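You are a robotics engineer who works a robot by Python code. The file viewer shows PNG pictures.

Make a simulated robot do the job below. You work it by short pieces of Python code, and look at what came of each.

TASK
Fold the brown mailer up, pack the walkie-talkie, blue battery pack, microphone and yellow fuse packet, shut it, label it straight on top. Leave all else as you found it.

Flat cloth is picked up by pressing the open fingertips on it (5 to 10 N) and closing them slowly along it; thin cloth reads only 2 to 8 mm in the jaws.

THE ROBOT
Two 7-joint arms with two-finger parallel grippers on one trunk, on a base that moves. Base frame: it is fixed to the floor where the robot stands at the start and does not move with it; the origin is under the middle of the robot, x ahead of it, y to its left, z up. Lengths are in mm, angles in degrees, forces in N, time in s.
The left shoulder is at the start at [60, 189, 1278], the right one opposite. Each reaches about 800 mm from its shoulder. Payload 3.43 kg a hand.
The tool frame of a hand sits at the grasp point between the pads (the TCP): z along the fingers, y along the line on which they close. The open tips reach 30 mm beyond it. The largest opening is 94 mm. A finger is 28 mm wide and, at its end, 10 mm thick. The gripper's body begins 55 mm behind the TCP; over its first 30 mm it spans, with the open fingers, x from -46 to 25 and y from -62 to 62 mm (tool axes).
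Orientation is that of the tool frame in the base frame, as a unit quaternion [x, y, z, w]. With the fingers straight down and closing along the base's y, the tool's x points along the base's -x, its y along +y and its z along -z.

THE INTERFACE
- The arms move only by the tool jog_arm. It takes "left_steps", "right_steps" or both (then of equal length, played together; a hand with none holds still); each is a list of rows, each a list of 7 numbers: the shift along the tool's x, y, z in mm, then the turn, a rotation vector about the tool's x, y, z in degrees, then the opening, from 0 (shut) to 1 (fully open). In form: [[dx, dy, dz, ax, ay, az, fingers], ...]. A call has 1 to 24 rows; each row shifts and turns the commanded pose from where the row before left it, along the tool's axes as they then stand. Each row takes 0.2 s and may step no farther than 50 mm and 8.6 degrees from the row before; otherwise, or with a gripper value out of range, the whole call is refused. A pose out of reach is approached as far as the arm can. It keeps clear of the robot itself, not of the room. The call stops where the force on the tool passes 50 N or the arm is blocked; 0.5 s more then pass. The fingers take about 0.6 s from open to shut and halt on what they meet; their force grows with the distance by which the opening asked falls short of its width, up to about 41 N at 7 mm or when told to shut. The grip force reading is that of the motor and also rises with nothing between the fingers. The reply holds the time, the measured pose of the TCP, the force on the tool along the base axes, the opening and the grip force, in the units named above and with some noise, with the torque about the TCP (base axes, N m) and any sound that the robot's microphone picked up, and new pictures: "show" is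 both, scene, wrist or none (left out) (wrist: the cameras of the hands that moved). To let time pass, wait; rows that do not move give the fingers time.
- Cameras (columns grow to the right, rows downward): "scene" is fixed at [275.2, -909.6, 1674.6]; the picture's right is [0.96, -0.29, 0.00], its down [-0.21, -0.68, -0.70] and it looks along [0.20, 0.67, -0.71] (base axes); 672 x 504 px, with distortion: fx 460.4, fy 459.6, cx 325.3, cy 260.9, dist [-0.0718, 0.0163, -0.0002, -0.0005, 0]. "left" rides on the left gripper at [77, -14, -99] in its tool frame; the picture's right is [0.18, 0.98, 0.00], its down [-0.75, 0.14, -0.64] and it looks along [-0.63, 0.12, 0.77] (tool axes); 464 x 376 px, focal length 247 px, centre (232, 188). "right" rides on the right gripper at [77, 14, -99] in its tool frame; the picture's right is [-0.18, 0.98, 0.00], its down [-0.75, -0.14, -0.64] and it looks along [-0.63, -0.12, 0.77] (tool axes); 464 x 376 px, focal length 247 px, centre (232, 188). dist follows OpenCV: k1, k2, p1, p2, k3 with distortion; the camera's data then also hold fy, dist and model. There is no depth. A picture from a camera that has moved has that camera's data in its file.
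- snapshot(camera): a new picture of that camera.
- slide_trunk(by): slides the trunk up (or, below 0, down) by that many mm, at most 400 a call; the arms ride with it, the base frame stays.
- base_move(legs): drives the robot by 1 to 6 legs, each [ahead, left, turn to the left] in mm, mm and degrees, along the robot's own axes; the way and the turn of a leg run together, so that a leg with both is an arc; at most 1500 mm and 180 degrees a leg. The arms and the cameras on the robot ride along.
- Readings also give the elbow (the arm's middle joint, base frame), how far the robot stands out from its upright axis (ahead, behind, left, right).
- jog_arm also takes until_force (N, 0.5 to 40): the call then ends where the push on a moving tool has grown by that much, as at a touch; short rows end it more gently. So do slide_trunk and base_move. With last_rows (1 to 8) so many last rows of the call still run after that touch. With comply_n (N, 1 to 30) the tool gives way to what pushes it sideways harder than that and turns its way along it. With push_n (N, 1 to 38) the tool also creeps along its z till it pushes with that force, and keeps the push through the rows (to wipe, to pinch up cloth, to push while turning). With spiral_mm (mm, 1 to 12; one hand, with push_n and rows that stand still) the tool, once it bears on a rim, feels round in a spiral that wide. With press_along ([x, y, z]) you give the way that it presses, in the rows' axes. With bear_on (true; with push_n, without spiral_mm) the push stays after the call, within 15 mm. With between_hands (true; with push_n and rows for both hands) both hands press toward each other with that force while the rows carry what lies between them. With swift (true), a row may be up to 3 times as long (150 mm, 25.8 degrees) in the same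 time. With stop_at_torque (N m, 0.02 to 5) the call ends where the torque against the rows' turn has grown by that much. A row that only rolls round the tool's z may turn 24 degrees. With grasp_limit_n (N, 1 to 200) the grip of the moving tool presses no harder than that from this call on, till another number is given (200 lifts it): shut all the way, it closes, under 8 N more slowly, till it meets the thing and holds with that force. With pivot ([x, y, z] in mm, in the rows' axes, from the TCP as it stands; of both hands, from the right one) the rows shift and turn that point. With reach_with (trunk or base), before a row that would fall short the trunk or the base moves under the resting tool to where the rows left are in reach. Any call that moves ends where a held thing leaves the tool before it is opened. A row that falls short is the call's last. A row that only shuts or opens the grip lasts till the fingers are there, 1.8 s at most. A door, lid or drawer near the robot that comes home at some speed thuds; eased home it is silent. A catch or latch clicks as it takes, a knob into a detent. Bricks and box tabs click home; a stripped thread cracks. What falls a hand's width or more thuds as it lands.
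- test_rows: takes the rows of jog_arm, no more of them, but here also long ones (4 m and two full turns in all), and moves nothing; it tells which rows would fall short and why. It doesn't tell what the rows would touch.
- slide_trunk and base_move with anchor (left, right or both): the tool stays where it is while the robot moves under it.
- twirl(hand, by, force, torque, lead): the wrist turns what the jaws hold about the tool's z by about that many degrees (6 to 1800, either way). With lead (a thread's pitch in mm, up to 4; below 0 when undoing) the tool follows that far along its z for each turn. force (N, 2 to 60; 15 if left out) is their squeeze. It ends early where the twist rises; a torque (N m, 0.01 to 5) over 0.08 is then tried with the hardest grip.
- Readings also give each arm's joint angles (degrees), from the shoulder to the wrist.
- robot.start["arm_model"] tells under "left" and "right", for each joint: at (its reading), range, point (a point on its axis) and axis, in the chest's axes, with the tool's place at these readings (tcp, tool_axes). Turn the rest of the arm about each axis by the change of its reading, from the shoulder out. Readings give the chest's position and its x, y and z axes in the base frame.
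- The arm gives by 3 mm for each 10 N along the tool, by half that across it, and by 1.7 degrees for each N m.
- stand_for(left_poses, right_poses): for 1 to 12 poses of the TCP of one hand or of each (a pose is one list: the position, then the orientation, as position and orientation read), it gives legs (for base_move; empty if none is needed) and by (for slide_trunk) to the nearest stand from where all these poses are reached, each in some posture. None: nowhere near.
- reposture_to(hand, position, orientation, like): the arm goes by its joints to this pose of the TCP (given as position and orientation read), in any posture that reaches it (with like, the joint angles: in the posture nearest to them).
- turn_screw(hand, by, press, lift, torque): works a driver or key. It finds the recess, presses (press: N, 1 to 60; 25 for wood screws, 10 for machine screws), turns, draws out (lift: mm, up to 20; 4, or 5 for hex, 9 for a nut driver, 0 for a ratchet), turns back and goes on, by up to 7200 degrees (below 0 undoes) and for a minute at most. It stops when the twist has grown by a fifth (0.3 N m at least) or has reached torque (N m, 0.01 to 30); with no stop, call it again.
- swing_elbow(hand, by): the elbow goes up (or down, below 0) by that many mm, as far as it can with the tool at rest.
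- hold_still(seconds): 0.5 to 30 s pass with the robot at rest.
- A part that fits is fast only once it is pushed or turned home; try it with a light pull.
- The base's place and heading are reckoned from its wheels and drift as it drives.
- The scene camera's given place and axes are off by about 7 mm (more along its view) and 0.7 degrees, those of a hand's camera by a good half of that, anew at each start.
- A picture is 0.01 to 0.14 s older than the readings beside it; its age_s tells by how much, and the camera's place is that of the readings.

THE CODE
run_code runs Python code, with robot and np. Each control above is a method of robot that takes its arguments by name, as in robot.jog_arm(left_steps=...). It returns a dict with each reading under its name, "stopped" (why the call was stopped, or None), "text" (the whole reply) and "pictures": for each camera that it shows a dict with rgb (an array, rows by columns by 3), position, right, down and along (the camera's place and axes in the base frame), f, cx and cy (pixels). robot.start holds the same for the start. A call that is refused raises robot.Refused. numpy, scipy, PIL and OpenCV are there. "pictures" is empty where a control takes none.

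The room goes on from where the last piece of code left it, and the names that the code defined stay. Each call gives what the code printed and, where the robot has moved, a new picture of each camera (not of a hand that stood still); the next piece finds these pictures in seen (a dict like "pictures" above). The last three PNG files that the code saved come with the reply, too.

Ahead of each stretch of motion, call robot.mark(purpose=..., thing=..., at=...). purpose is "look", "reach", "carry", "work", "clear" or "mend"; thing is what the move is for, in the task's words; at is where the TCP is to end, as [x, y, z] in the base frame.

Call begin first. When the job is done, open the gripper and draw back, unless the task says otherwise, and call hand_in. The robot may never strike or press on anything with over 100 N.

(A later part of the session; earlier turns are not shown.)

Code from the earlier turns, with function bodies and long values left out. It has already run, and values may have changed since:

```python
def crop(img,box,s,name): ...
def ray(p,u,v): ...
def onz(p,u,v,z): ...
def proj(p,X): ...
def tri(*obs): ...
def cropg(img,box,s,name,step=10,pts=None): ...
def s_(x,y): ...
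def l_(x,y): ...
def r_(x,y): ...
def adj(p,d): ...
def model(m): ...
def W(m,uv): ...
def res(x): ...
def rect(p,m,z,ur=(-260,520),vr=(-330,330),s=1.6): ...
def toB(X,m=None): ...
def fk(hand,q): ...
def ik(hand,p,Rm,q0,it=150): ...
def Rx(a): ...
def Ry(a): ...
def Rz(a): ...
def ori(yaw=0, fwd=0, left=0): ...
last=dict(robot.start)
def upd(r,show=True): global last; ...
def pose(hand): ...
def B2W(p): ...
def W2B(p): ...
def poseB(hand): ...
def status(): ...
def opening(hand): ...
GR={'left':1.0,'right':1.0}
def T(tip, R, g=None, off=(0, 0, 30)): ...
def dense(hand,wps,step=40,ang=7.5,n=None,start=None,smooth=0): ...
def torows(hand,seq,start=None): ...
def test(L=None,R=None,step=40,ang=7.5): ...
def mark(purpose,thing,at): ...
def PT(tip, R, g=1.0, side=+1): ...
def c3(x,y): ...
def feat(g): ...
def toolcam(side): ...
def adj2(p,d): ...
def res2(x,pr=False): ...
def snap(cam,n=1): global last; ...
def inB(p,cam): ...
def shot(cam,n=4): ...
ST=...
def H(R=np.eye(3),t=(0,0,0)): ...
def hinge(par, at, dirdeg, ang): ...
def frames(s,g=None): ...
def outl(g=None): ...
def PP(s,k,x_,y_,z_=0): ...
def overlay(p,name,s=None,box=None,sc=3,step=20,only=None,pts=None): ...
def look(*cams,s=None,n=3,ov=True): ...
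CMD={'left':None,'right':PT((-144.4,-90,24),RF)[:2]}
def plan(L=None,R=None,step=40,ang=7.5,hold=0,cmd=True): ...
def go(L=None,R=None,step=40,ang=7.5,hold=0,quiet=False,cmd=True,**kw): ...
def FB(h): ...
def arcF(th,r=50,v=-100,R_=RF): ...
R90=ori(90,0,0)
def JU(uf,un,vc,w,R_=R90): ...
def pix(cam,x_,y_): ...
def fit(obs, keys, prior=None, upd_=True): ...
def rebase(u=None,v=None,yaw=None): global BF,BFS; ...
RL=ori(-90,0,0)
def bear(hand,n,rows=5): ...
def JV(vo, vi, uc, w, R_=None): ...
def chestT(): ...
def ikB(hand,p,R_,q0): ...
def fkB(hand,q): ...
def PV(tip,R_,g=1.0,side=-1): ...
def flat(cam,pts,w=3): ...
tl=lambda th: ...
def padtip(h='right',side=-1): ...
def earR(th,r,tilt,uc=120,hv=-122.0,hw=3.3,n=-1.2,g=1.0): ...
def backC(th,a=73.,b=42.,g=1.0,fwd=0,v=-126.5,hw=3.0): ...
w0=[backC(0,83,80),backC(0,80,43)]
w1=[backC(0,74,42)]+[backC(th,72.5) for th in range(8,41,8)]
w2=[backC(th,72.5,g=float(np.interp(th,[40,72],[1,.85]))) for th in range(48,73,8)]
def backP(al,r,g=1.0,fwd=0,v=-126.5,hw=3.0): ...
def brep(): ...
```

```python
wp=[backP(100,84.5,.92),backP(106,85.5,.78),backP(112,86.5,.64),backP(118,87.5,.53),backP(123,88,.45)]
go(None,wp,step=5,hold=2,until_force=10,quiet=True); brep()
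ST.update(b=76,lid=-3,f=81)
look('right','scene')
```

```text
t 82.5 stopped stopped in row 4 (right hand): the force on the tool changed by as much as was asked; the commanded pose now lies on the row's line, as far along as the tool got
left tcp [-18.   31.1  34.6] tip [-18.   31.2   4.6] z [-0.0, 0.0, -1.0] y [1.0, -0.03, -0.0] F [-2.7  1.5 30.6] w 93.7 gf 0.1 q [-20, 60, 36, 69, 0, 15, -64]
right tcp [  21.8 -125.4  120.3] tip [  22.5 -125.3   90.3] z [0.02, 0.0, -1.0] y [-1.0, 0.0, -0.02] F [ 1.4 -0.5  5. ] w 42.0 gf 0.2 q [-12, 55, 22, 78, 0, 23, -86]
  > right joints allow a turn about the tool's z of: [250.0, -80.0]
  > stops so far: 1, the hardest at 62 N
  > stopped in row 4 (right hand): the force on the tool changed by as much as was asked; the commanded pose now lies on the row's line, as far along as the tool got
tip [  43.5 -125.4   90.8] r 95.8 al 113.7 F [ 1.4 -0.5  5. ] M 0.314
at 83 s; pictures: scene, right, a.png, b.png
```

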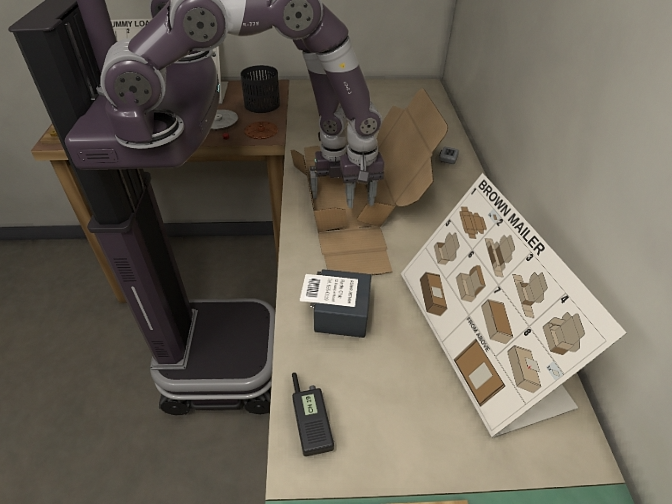

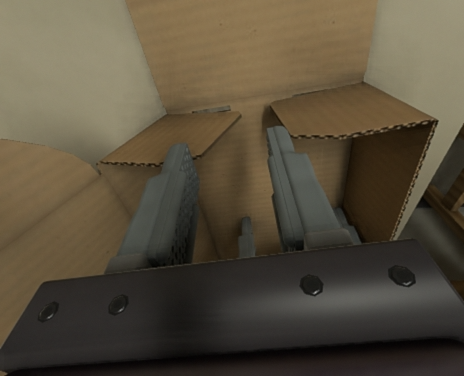

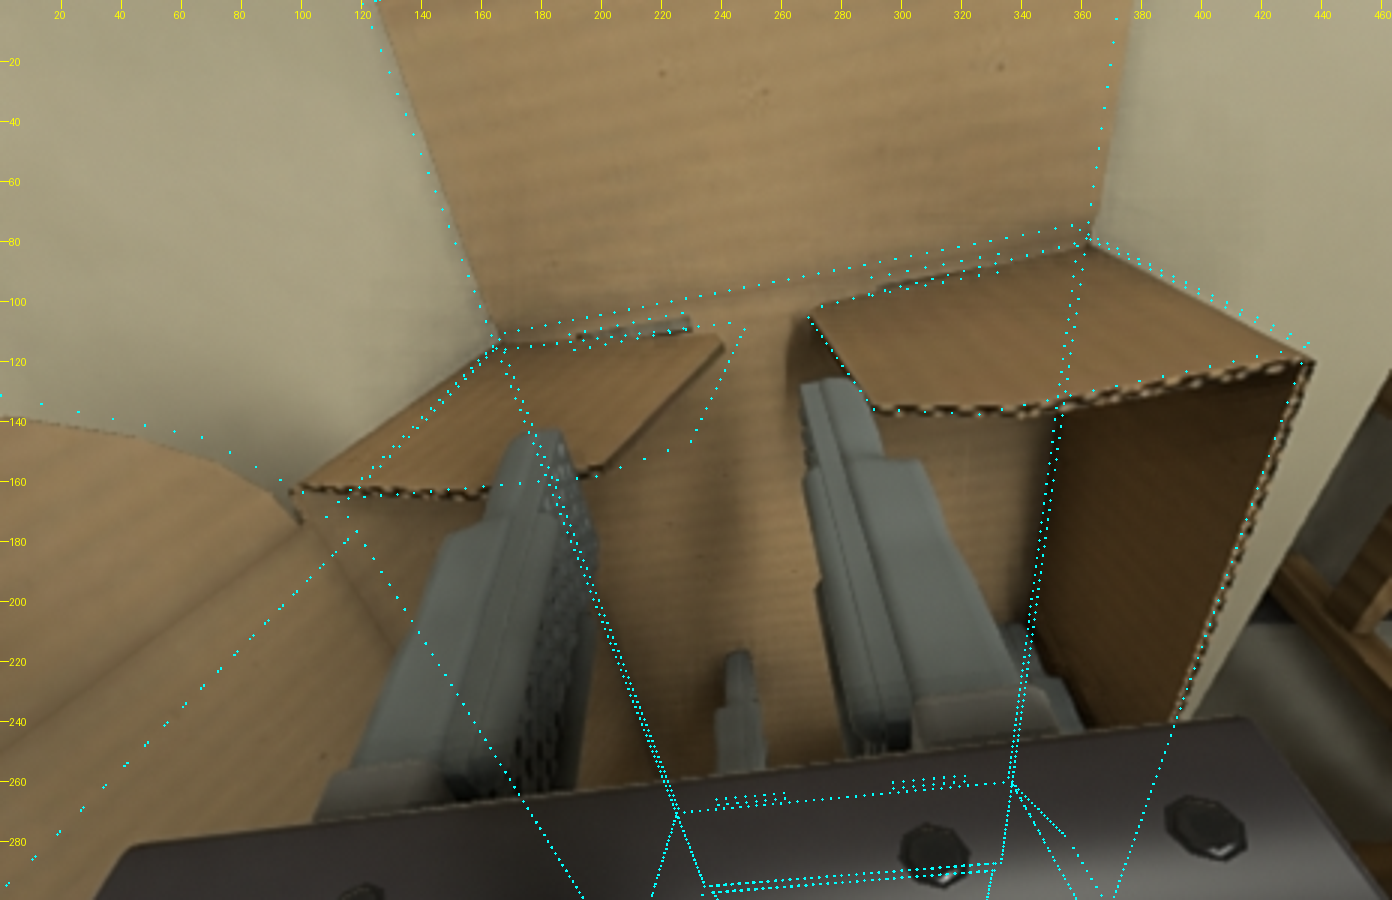

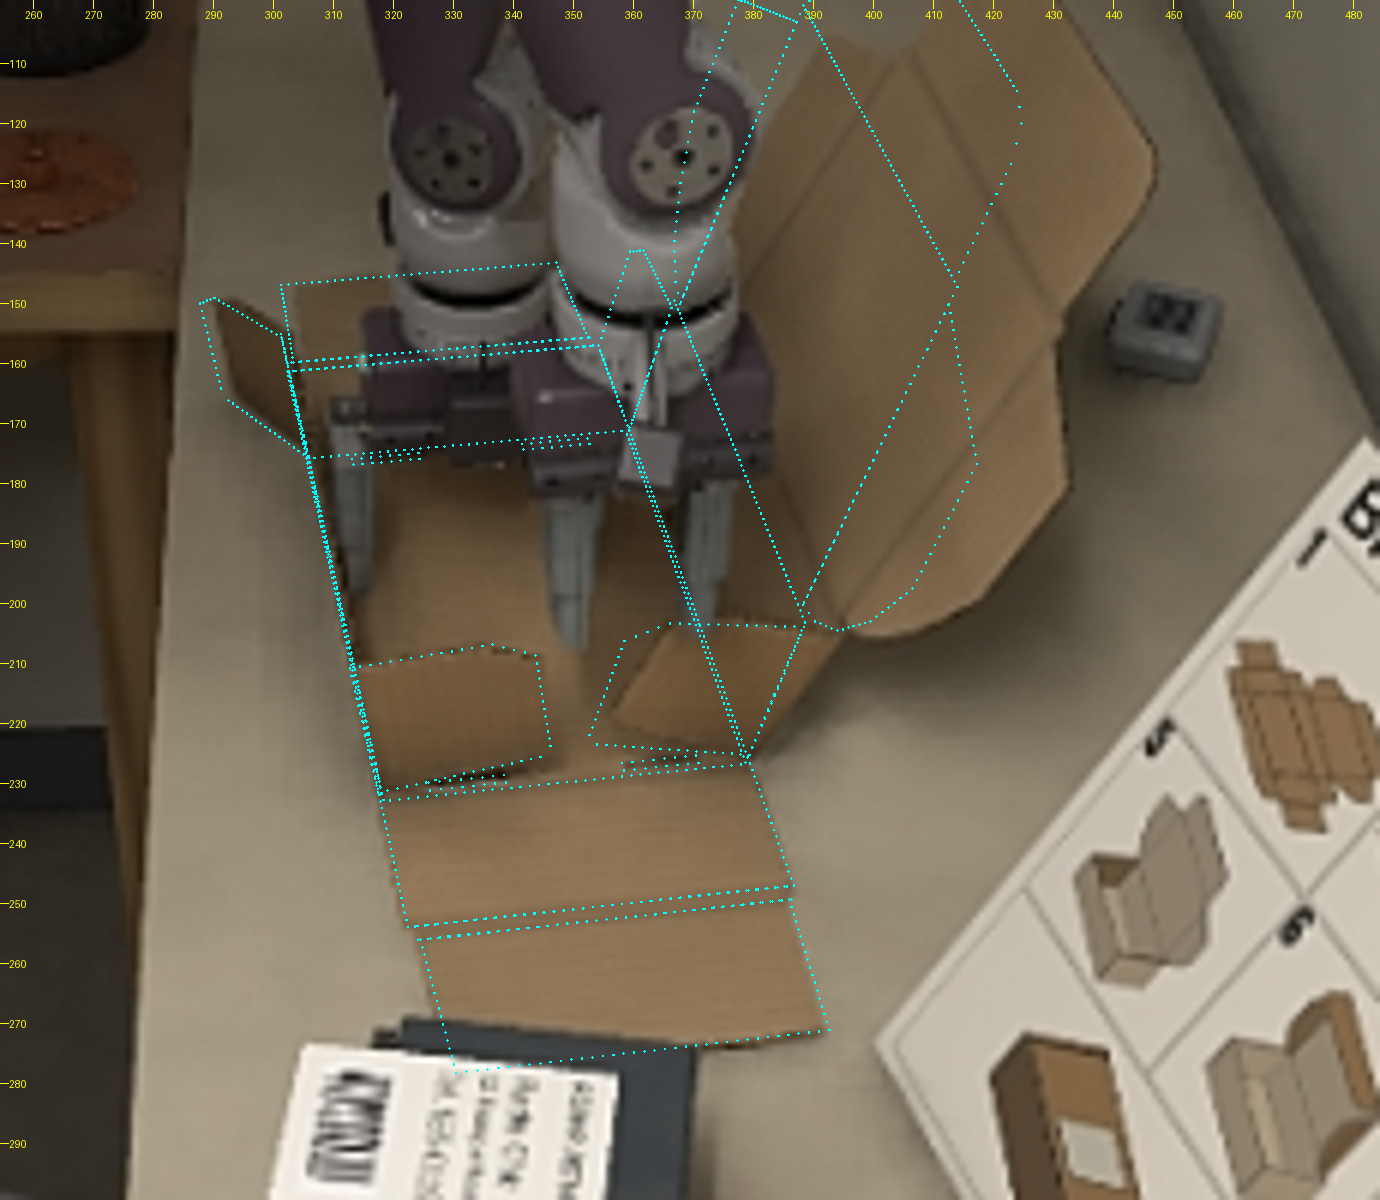

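```python
GR['right']=42/94
go(None,[backP(118,95,.42),backP(123,94.5,.38)],step=4,hold=2,quiet=True,cmd=False); brep()
def JL(uf,un,vc,w,R_=None): return T(((uf+un)/2,vc,w),RL if R_ is None else R_,(uf-un)/94)
wp=[T((-14,33,30),RL,1),T((-20,45,100),RL,.9),T((-85,110,102),RL,.3),JL(-134,-135,153,88),JL(-134,-135,153,28)]
test(wp,None,step=30)
mark('reach','brown mailer left front ear',wp[-1][0])
go(wp[:3],None,step=30,cmd=False); brep()
ST.update(b=76,lid=-3,f=82)
look('right','left','scene')
```

```text
tip [  29.1 -126.    84.6] r 97.3 al 122.9 F [-3.4 -1.5 10.7] M 0.287
{'left': 11}
every row is in reach
left miss [  1.8  -1.4 -13.4] [-0.1 -0.1 -0.1]
t 86.5 stopped None
left tcp [-83.2 108.6 118.6] tip [-83.1 108.5  88.6] z [0.0, -0.0, -1.0] y [1.0, -0.0, 0.0] F [0.  0.4 0.2] w 27.8 gf 0.1 q [-13, 33, 46, 97, 0, 4, -70]
right tcp [  14.7 -126.5  115.5] tip [  14.3 -126.5   85.5] z [-0.01, -0.0, -1.0] y [-1.0, 0.01, 0.01] F [-5.4 -1.1 15. ] w 35.5 gf 0.1 q [-12, 55, 22, 78, 0, 24, -85]
  > left joints allow a turn about the tool's z of: [260.0, -360.0]
  > stops so far: 1, the hardest at 62 N
tip [  32.1 -126.7   85.3] r 96.2 al 121.2 F [-5.4 -1.1 15. ] M 0.305
at 87 s; pictures: scene, right, left, a.png, b.png, c.png
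```

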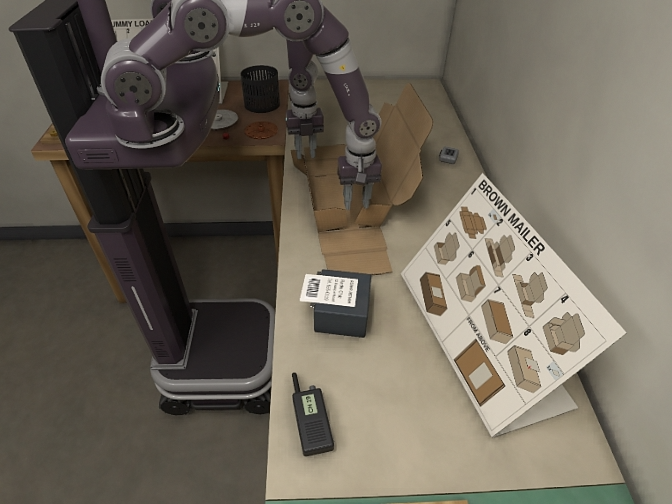

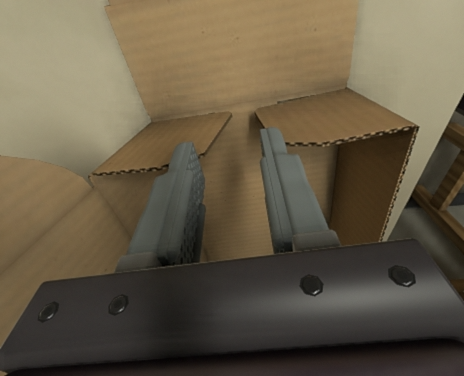

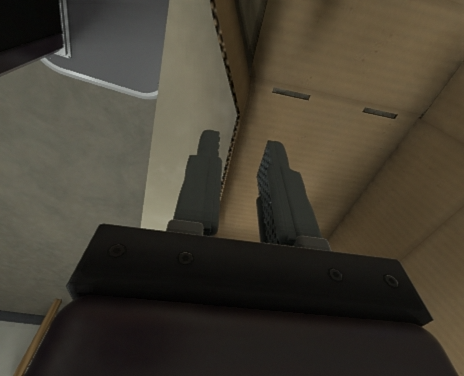

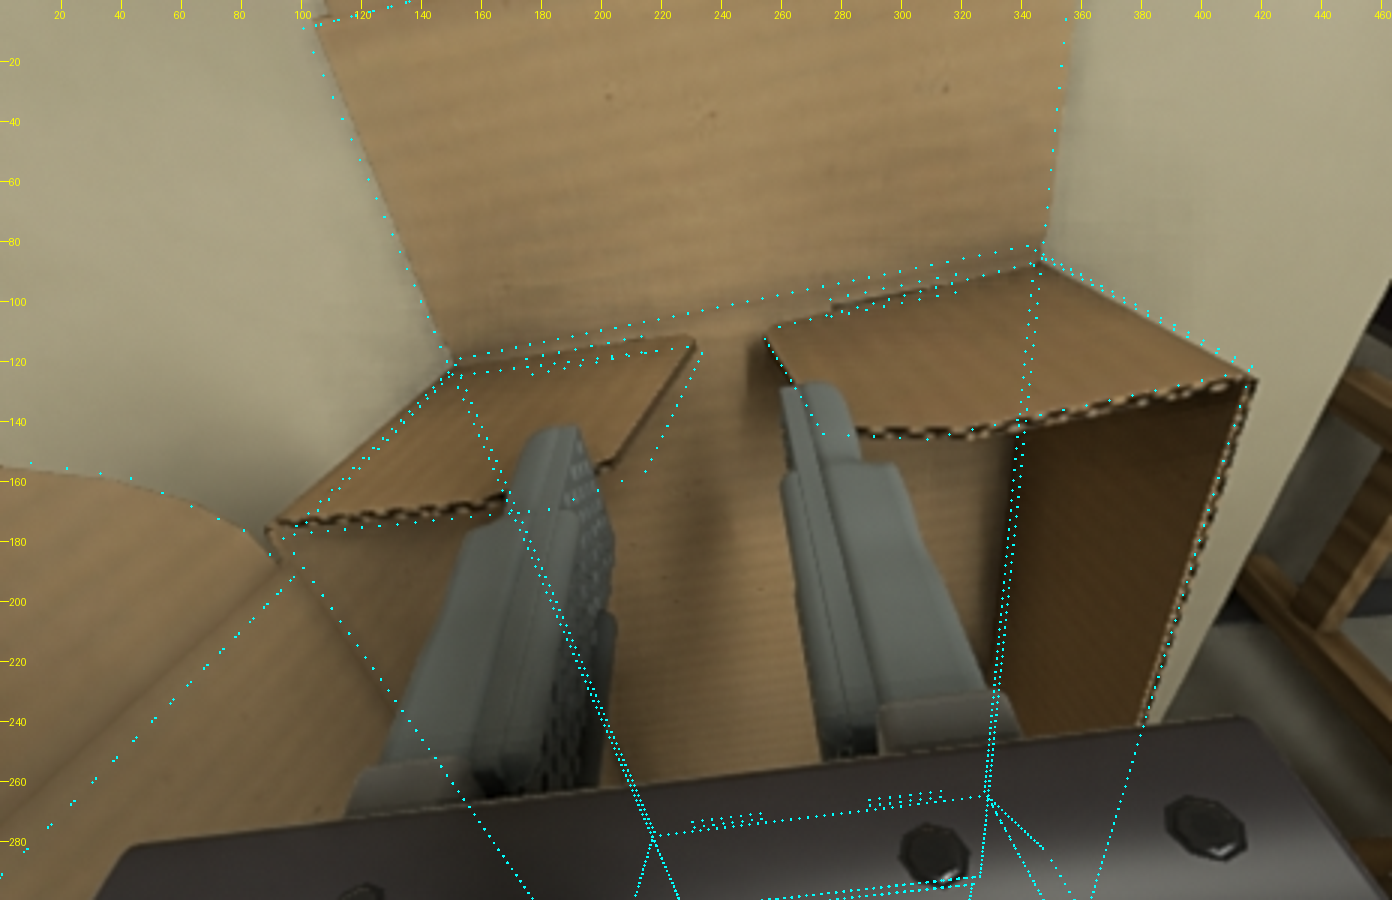

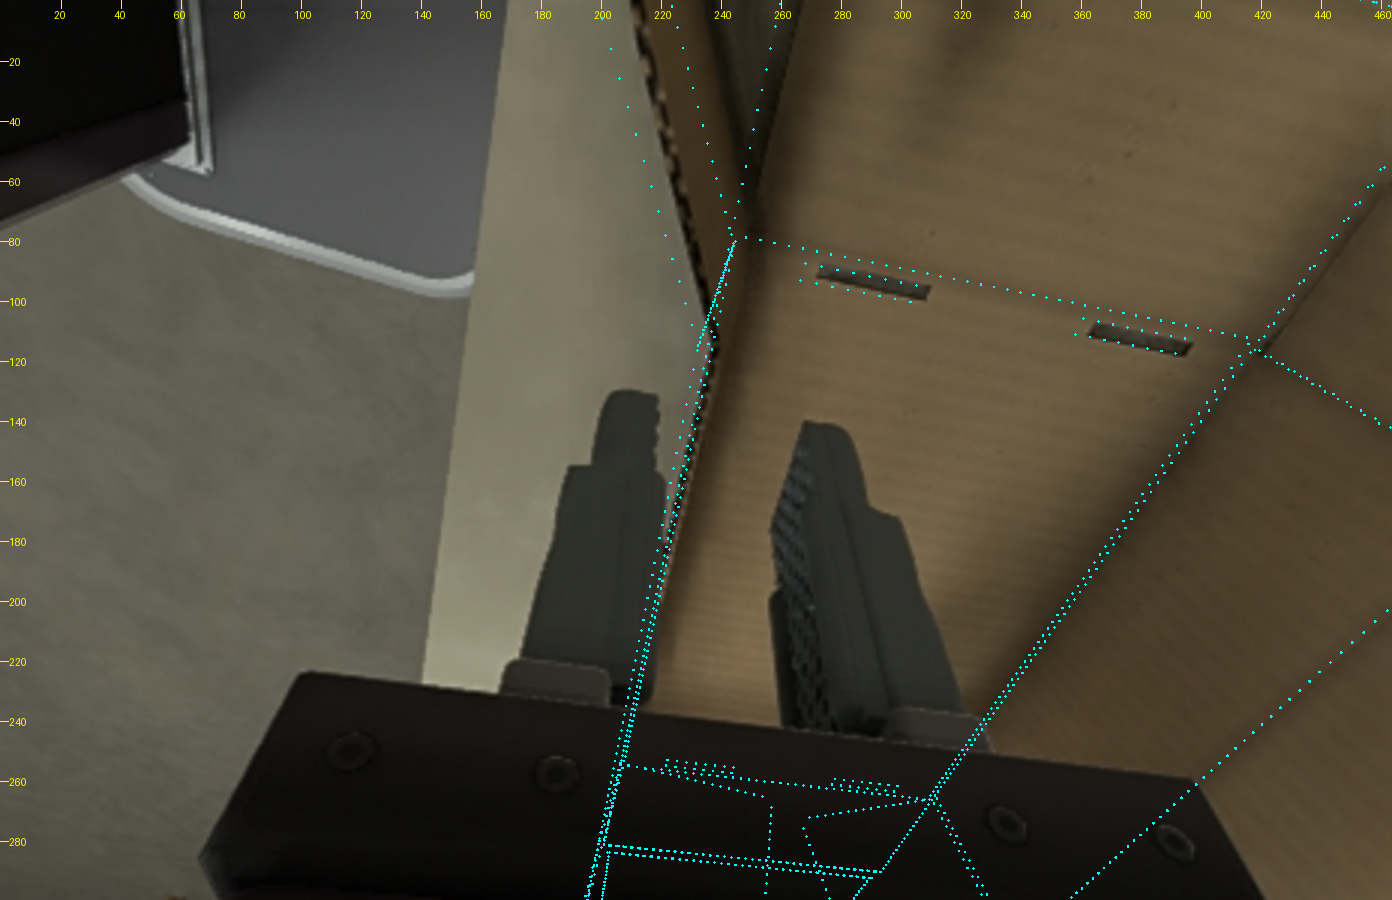

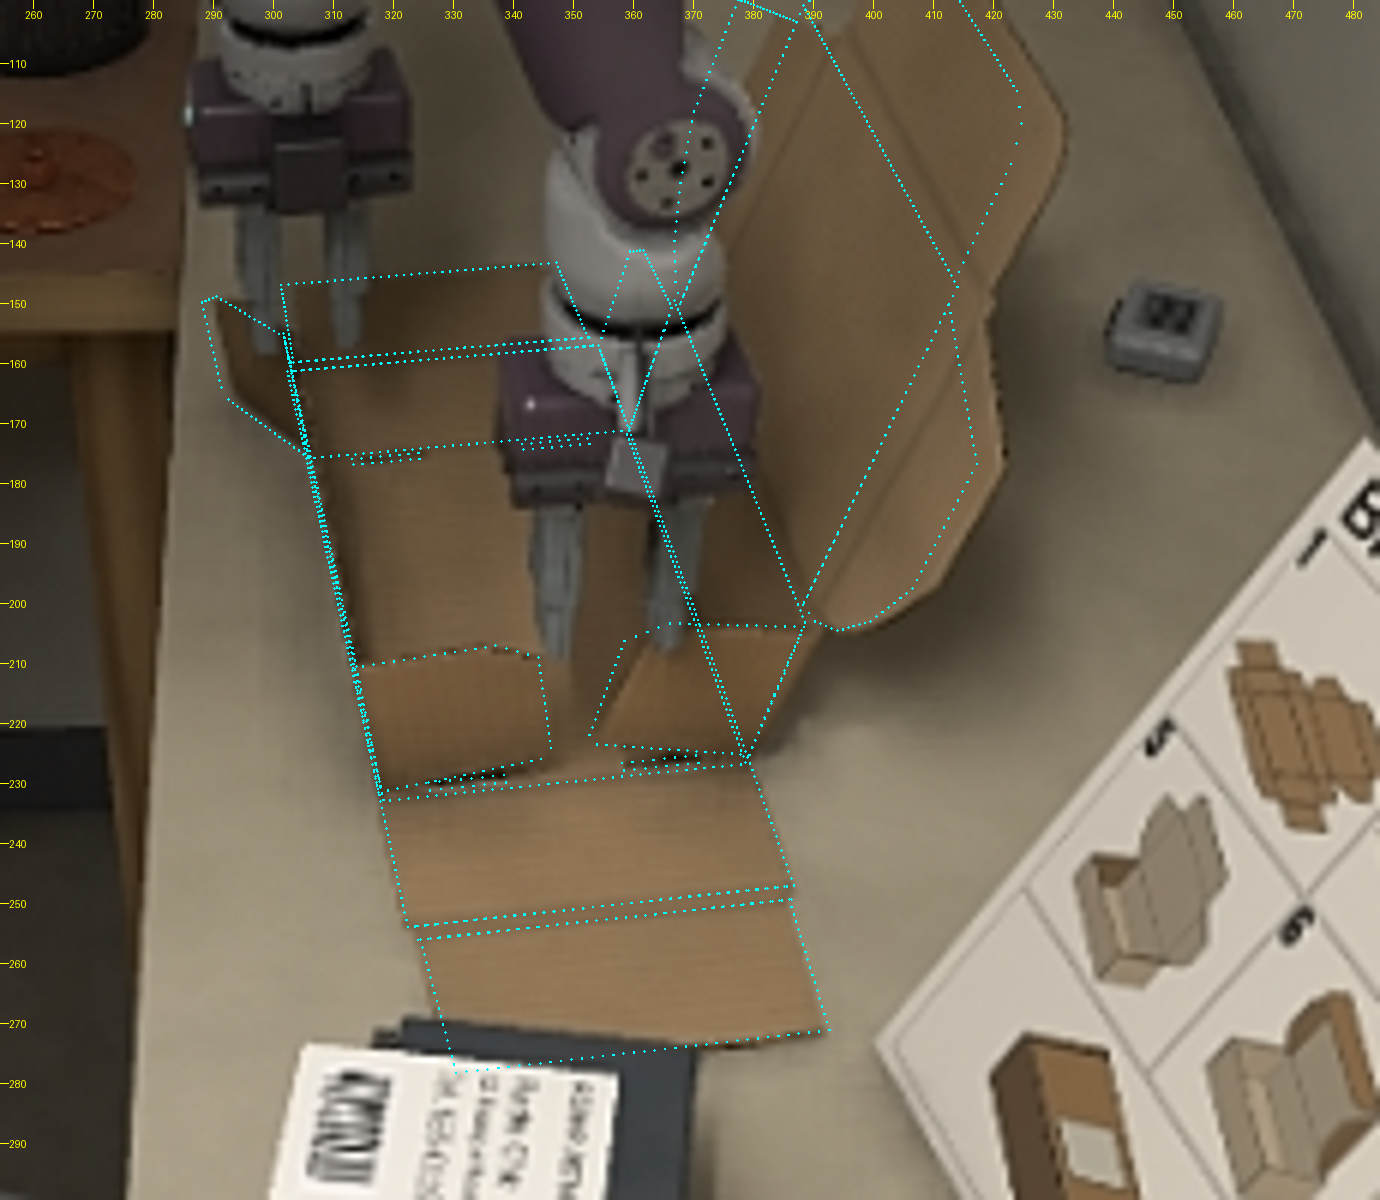

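```python
CMD['left']=None
def farpad(u,w,g,v=-126.5): return PT((u,v,w),R90,g,-1)
p,R_=poseB('right')
def relR(du,dw,g): return (p+[du,0,dw],R_,g)
mark('work','brown mailer ears',p+[-13,0,-14])
go(None,[relR(-6,-4,.36),relR(-11,-8.5,.34),relR(-14.5,-12.5,.33)],step=3.5,hold=2,quiet=True,cmd=False); brep(); print(last['right_ft_torque'])
ST.update(b=89,lid=-2,f=88,u=2,yaw=-.6)
look('right','scene')
```

```text
tip [  15.6 -125.    74.8] r 97.8 al 132.8 F [-1.4 -1.6 21.2] M 1.31
[-0.07, -0.09, -0.02]
at 88 s; pictures: scene, right, a.png, b.png
```

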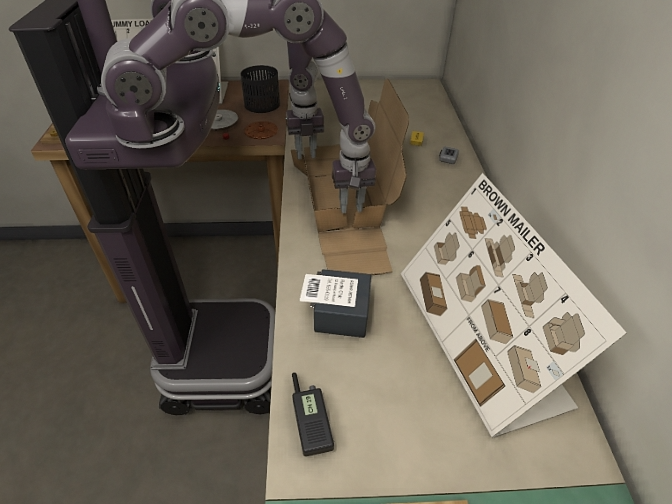

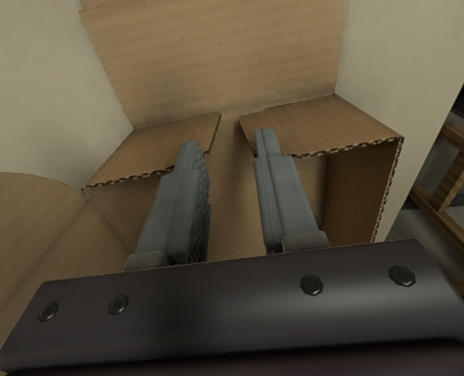

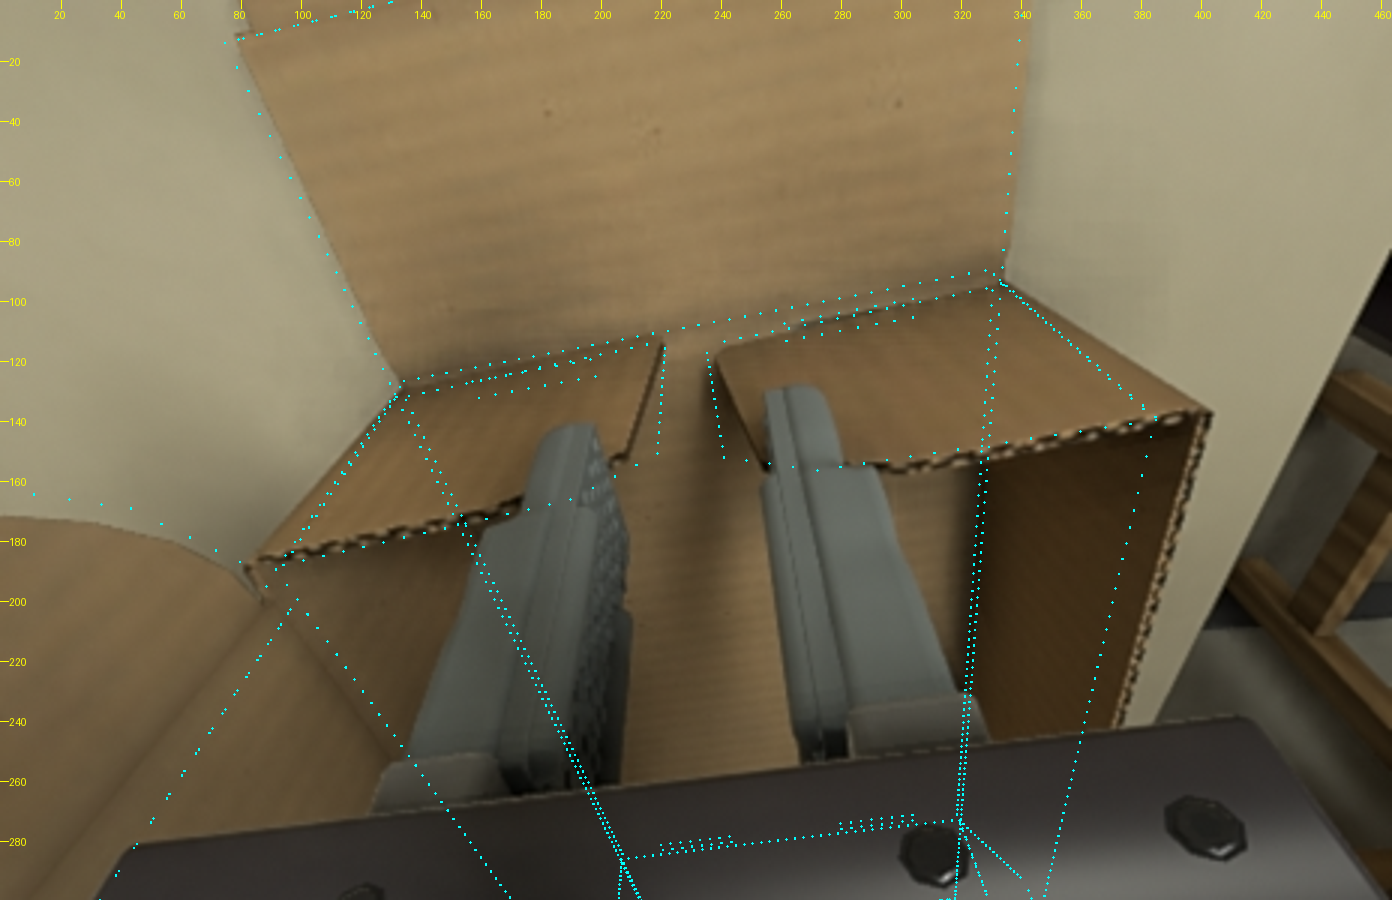

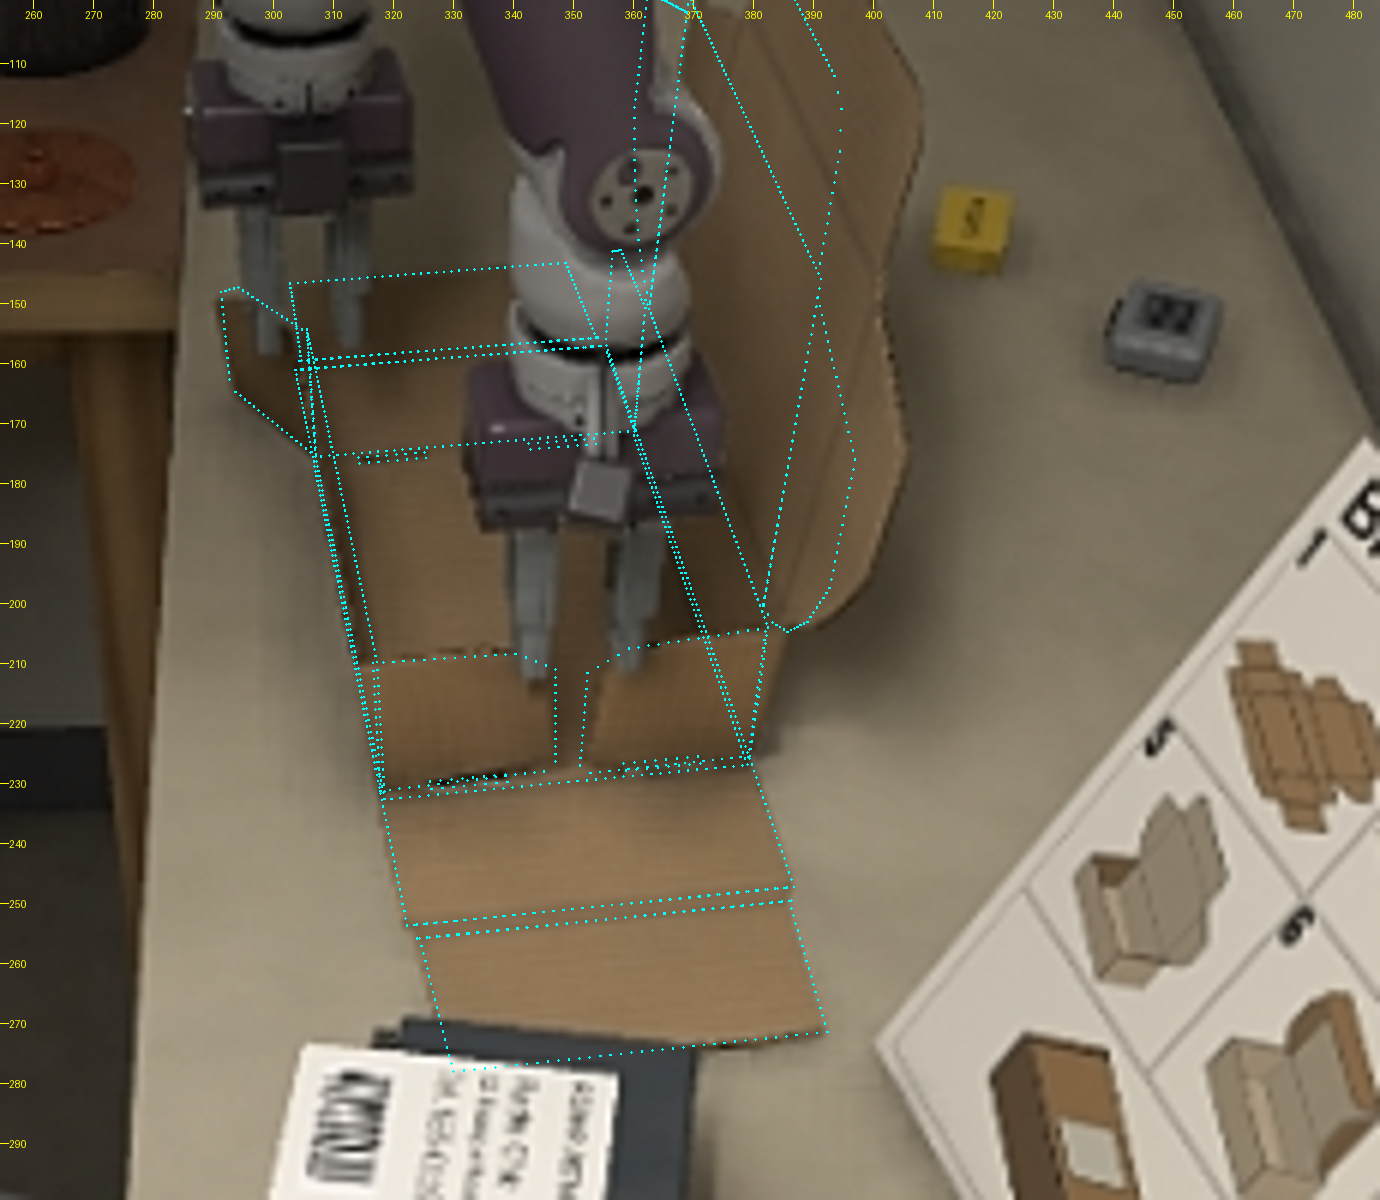

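```python
p,R_=poseB('right')
go(None,[relR(.5,-3,.26),relR(.8,-6.5,.18)],step=2,hold=3,quiet=True,cmd=False); brep(); print(last['right_ft_torque'])
bear('right',26,5); print(last['right_ft_torque'])
ST.update(b=90,lid=-4,f=90,u=1.5,yaw=-.8)
look('right','scene','left')
```

```text
tip [   7.7 -126.5   69.2] r 99.5 al 138.3 F [-2.7  0.  21.5] M 1.416
[-0.01, -0.02, -0.05]
t 90.9 stopped None
left tcp [-83.3 108.8 118.7] tip [-83.2 108.7  88.7] z [0.0, -0.0, -1.0] y [1.0, -0.0, 0.0] F [ 0.8  0.  -0.5] w 27.8 gf 0.0 q [-12, 33, 46, 97, 0, 4, -70]
right tcp [   1.  -126.2   98.8] tip [   0.6 -126.4   68.8] z [-0.01, -0.01, -1.0] y [-1.0, 0.01, 0.01] F [-2.5 -1.7 25.5] w 14.3 gf 0.0 q [-13, 56, 24, 79, 0, 21, -84]
  > right joints allow a turn about the tool's z of: [250.0, -80.0]
  > stops so far: 1, the hardest at 62 N
[-0.04, -0.02, -0.07]
at 91 s; pictures: scene, right, a.png, b.png, c.png
```

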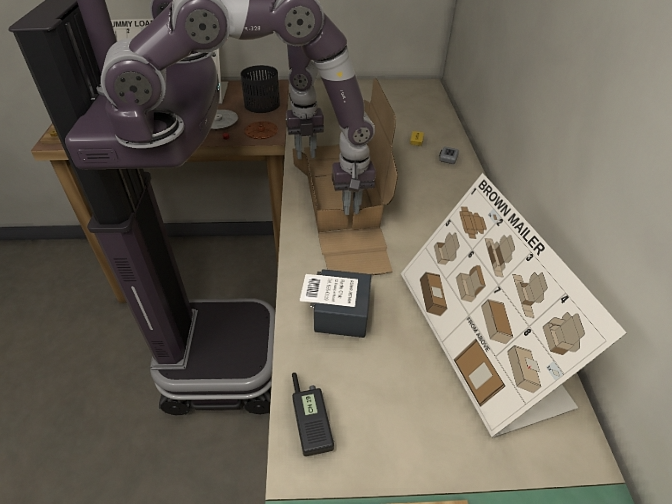

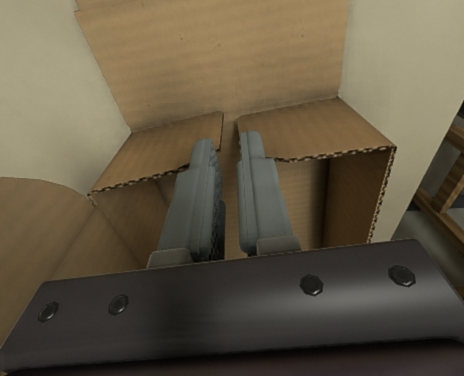

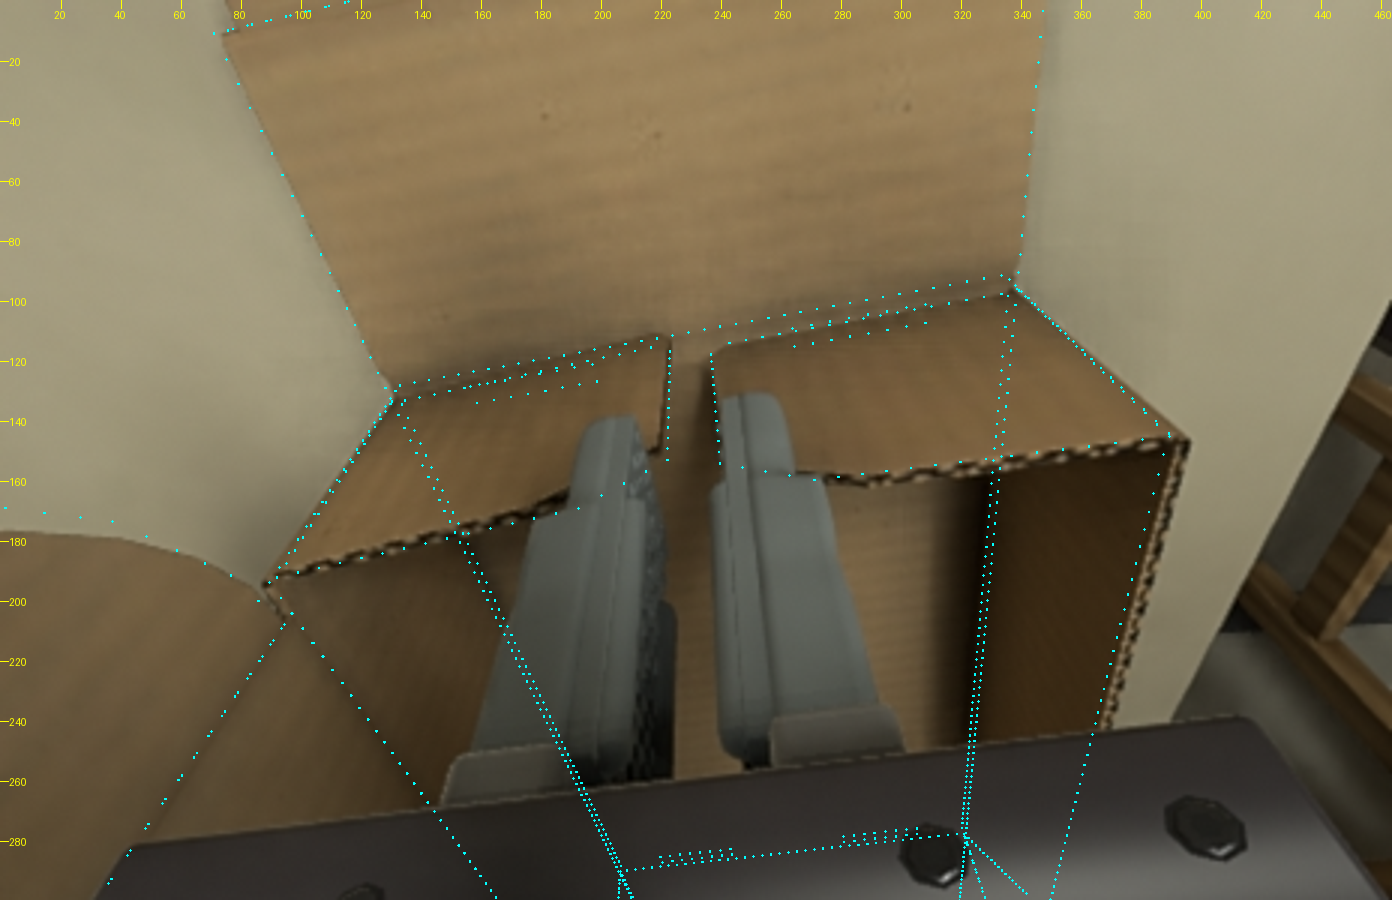

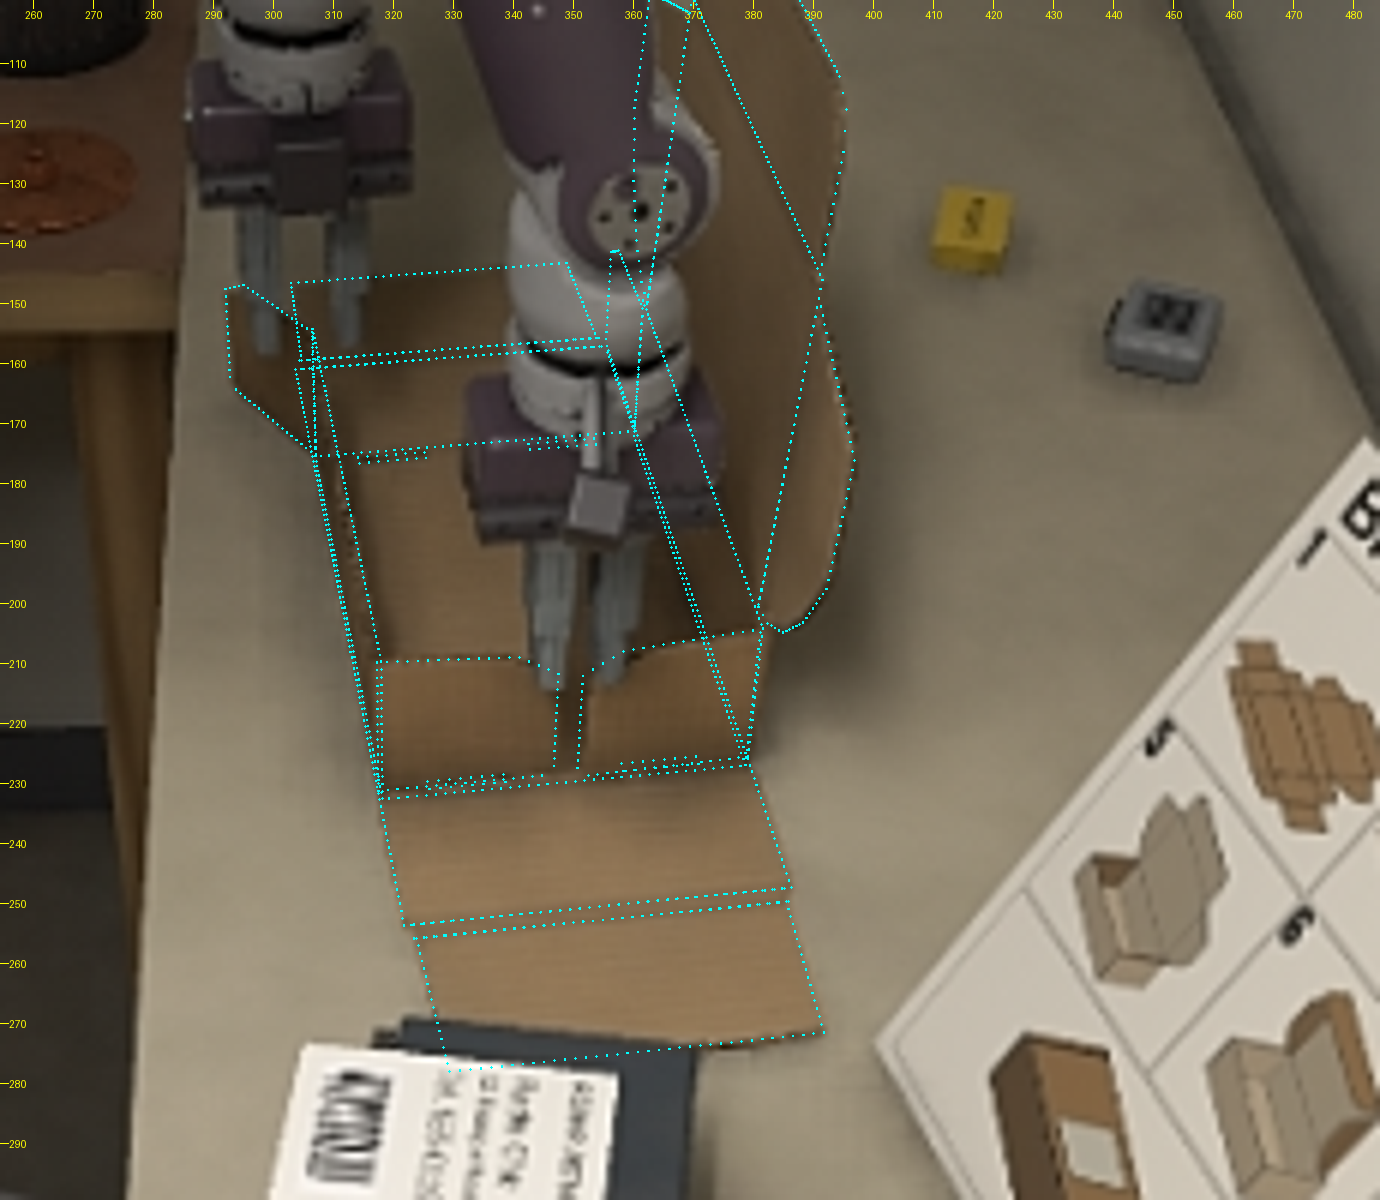

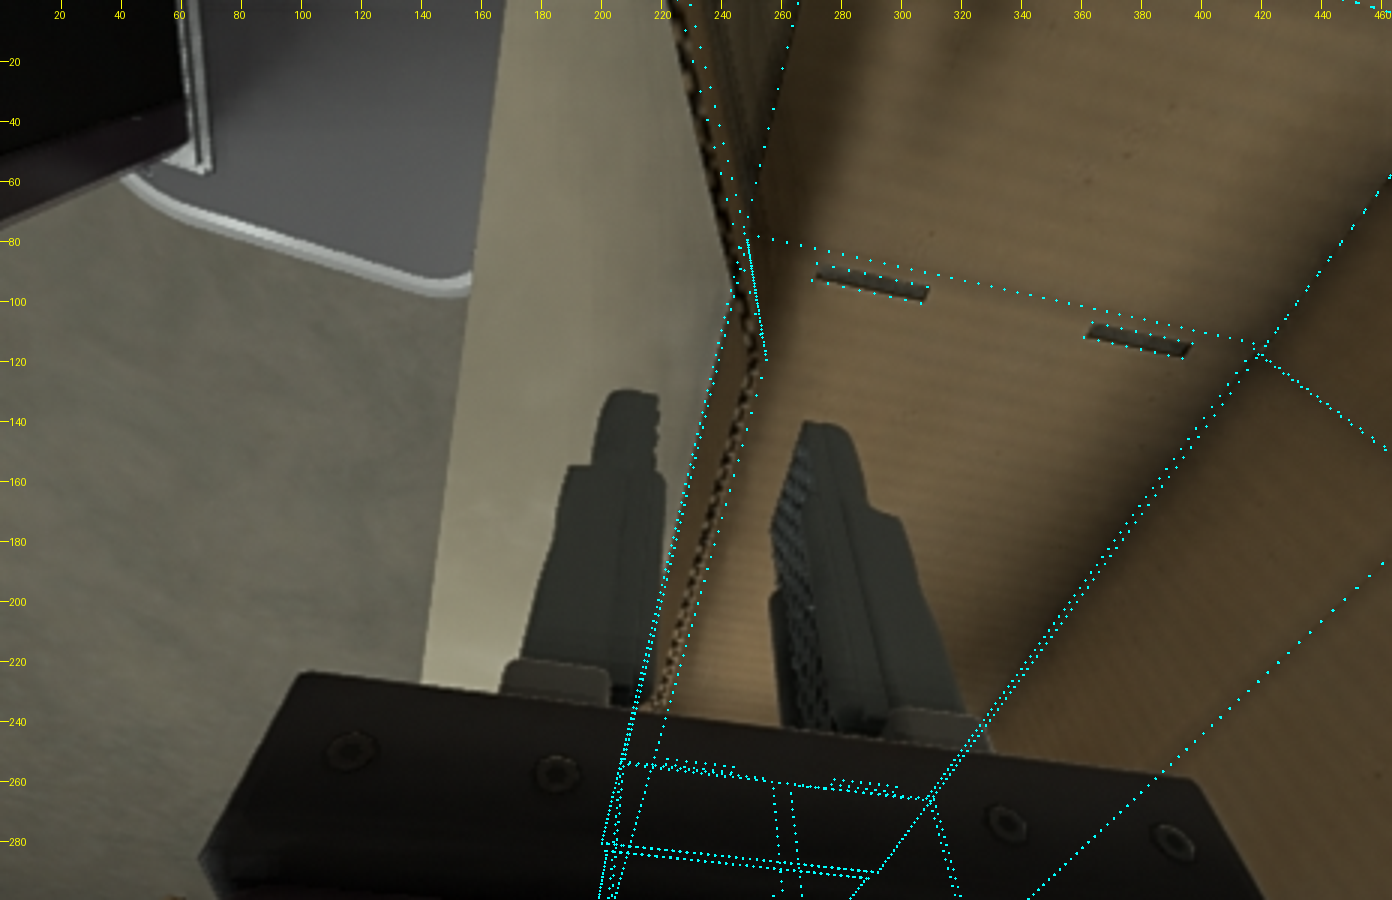

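```python
rebase();ST.update(f=89,b=89)
wp=[T((-112,135,96),RL,.05),JL(-133,-134,153,84),JL(-133,-134,153,28)]
hx,hy=-82,125.5
sw=[]
for psi,rr,un in ((-30,52,-116),(0,52,-102),(30,52,-96),(60,51,-95),(90,50,-93),(118,51,-90)):
    uc,vc=hx+rr*np.sin(np.radians(psi)),hy+rr*np.cos(np.radians(psi))
    sw.append(JL(uc-7.5,un,vc,28))
sw+=[JL(-55,-87,86,28),JL(-68,-85,82,28)]
test(wp+sw,None,step=22)
mark('reach','brown mailer left front ear',wp[-1][0])
go(wp,None,step=28,cmd=False)
mark('work','brown mailer left front ear',sw[-1][0])
go(sw,None,step=9,until_force=9)
ST.update(eFL=165)
look('left','right')
```

```text
BF [626.2  59.3 859.   -9.2]
{'left': 13}
every row is in reach
left miss [-2.   3.4 -1. ] [-0.2  0.1 -0.2]
t 92.4 stopped None
left tcp [-135.5  156.4   57. ] tip [-135.5  156.3   27. ] z [-0.0, -0.0, -1.0] y [1.0, -0.0, -0.0] F [-0.1 -0.3 -0.3] w 0.0 gf 31.2 q [-5, 26, 67, 91, -1, -4, -77]
right tcp [   1.1 -127.8   98.8] tip [   0.7 -128.    68.8] z [-0.01, -0.01, -1.0] y [-1.0, -0.01, 0.01] F [-0.8 -0.1 25.1] w 14.4 gf 0.1 q [-12, 54, 18, 86, 0, 22, -84]
  > left joints allow a turn about the tool's z of: [250.0, -360.0]
  > stops so far: 1, the hardest at 62 N
left miss [-0.1  4.1  2.1] [-0.1 -0.2 -0.2]
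t 99.1 stopped None
left tcp [-76.6  86.1  60.1] tip [-76.5  86.   30.1] z [0.0, -0.0, -1.0] y [1.0, -0.0, 0.0] F [3.5 2.3 0.2] w 17.1 gf 2.0 q [-16, 43, 42, 92, 1, 3, -69]
right tcp [   0.6 -127.1   98.4] tip [   0.2 -127.2   68.4] z [-0.01, -0.0, -1.0] y [-1.0, -0.01, 0.01] F [-4.2 -1.3 26.2] w 14.4 gf 0.1 q [-12, 51, 26, 81, 0, 23, -84]
  > left joints allow a turn about the tool's z of: [260.0, -360.0]
  > stops so far: 1, the hardest at 62 N
at 99 s; pictures: scene, left, a.png, b.png
```

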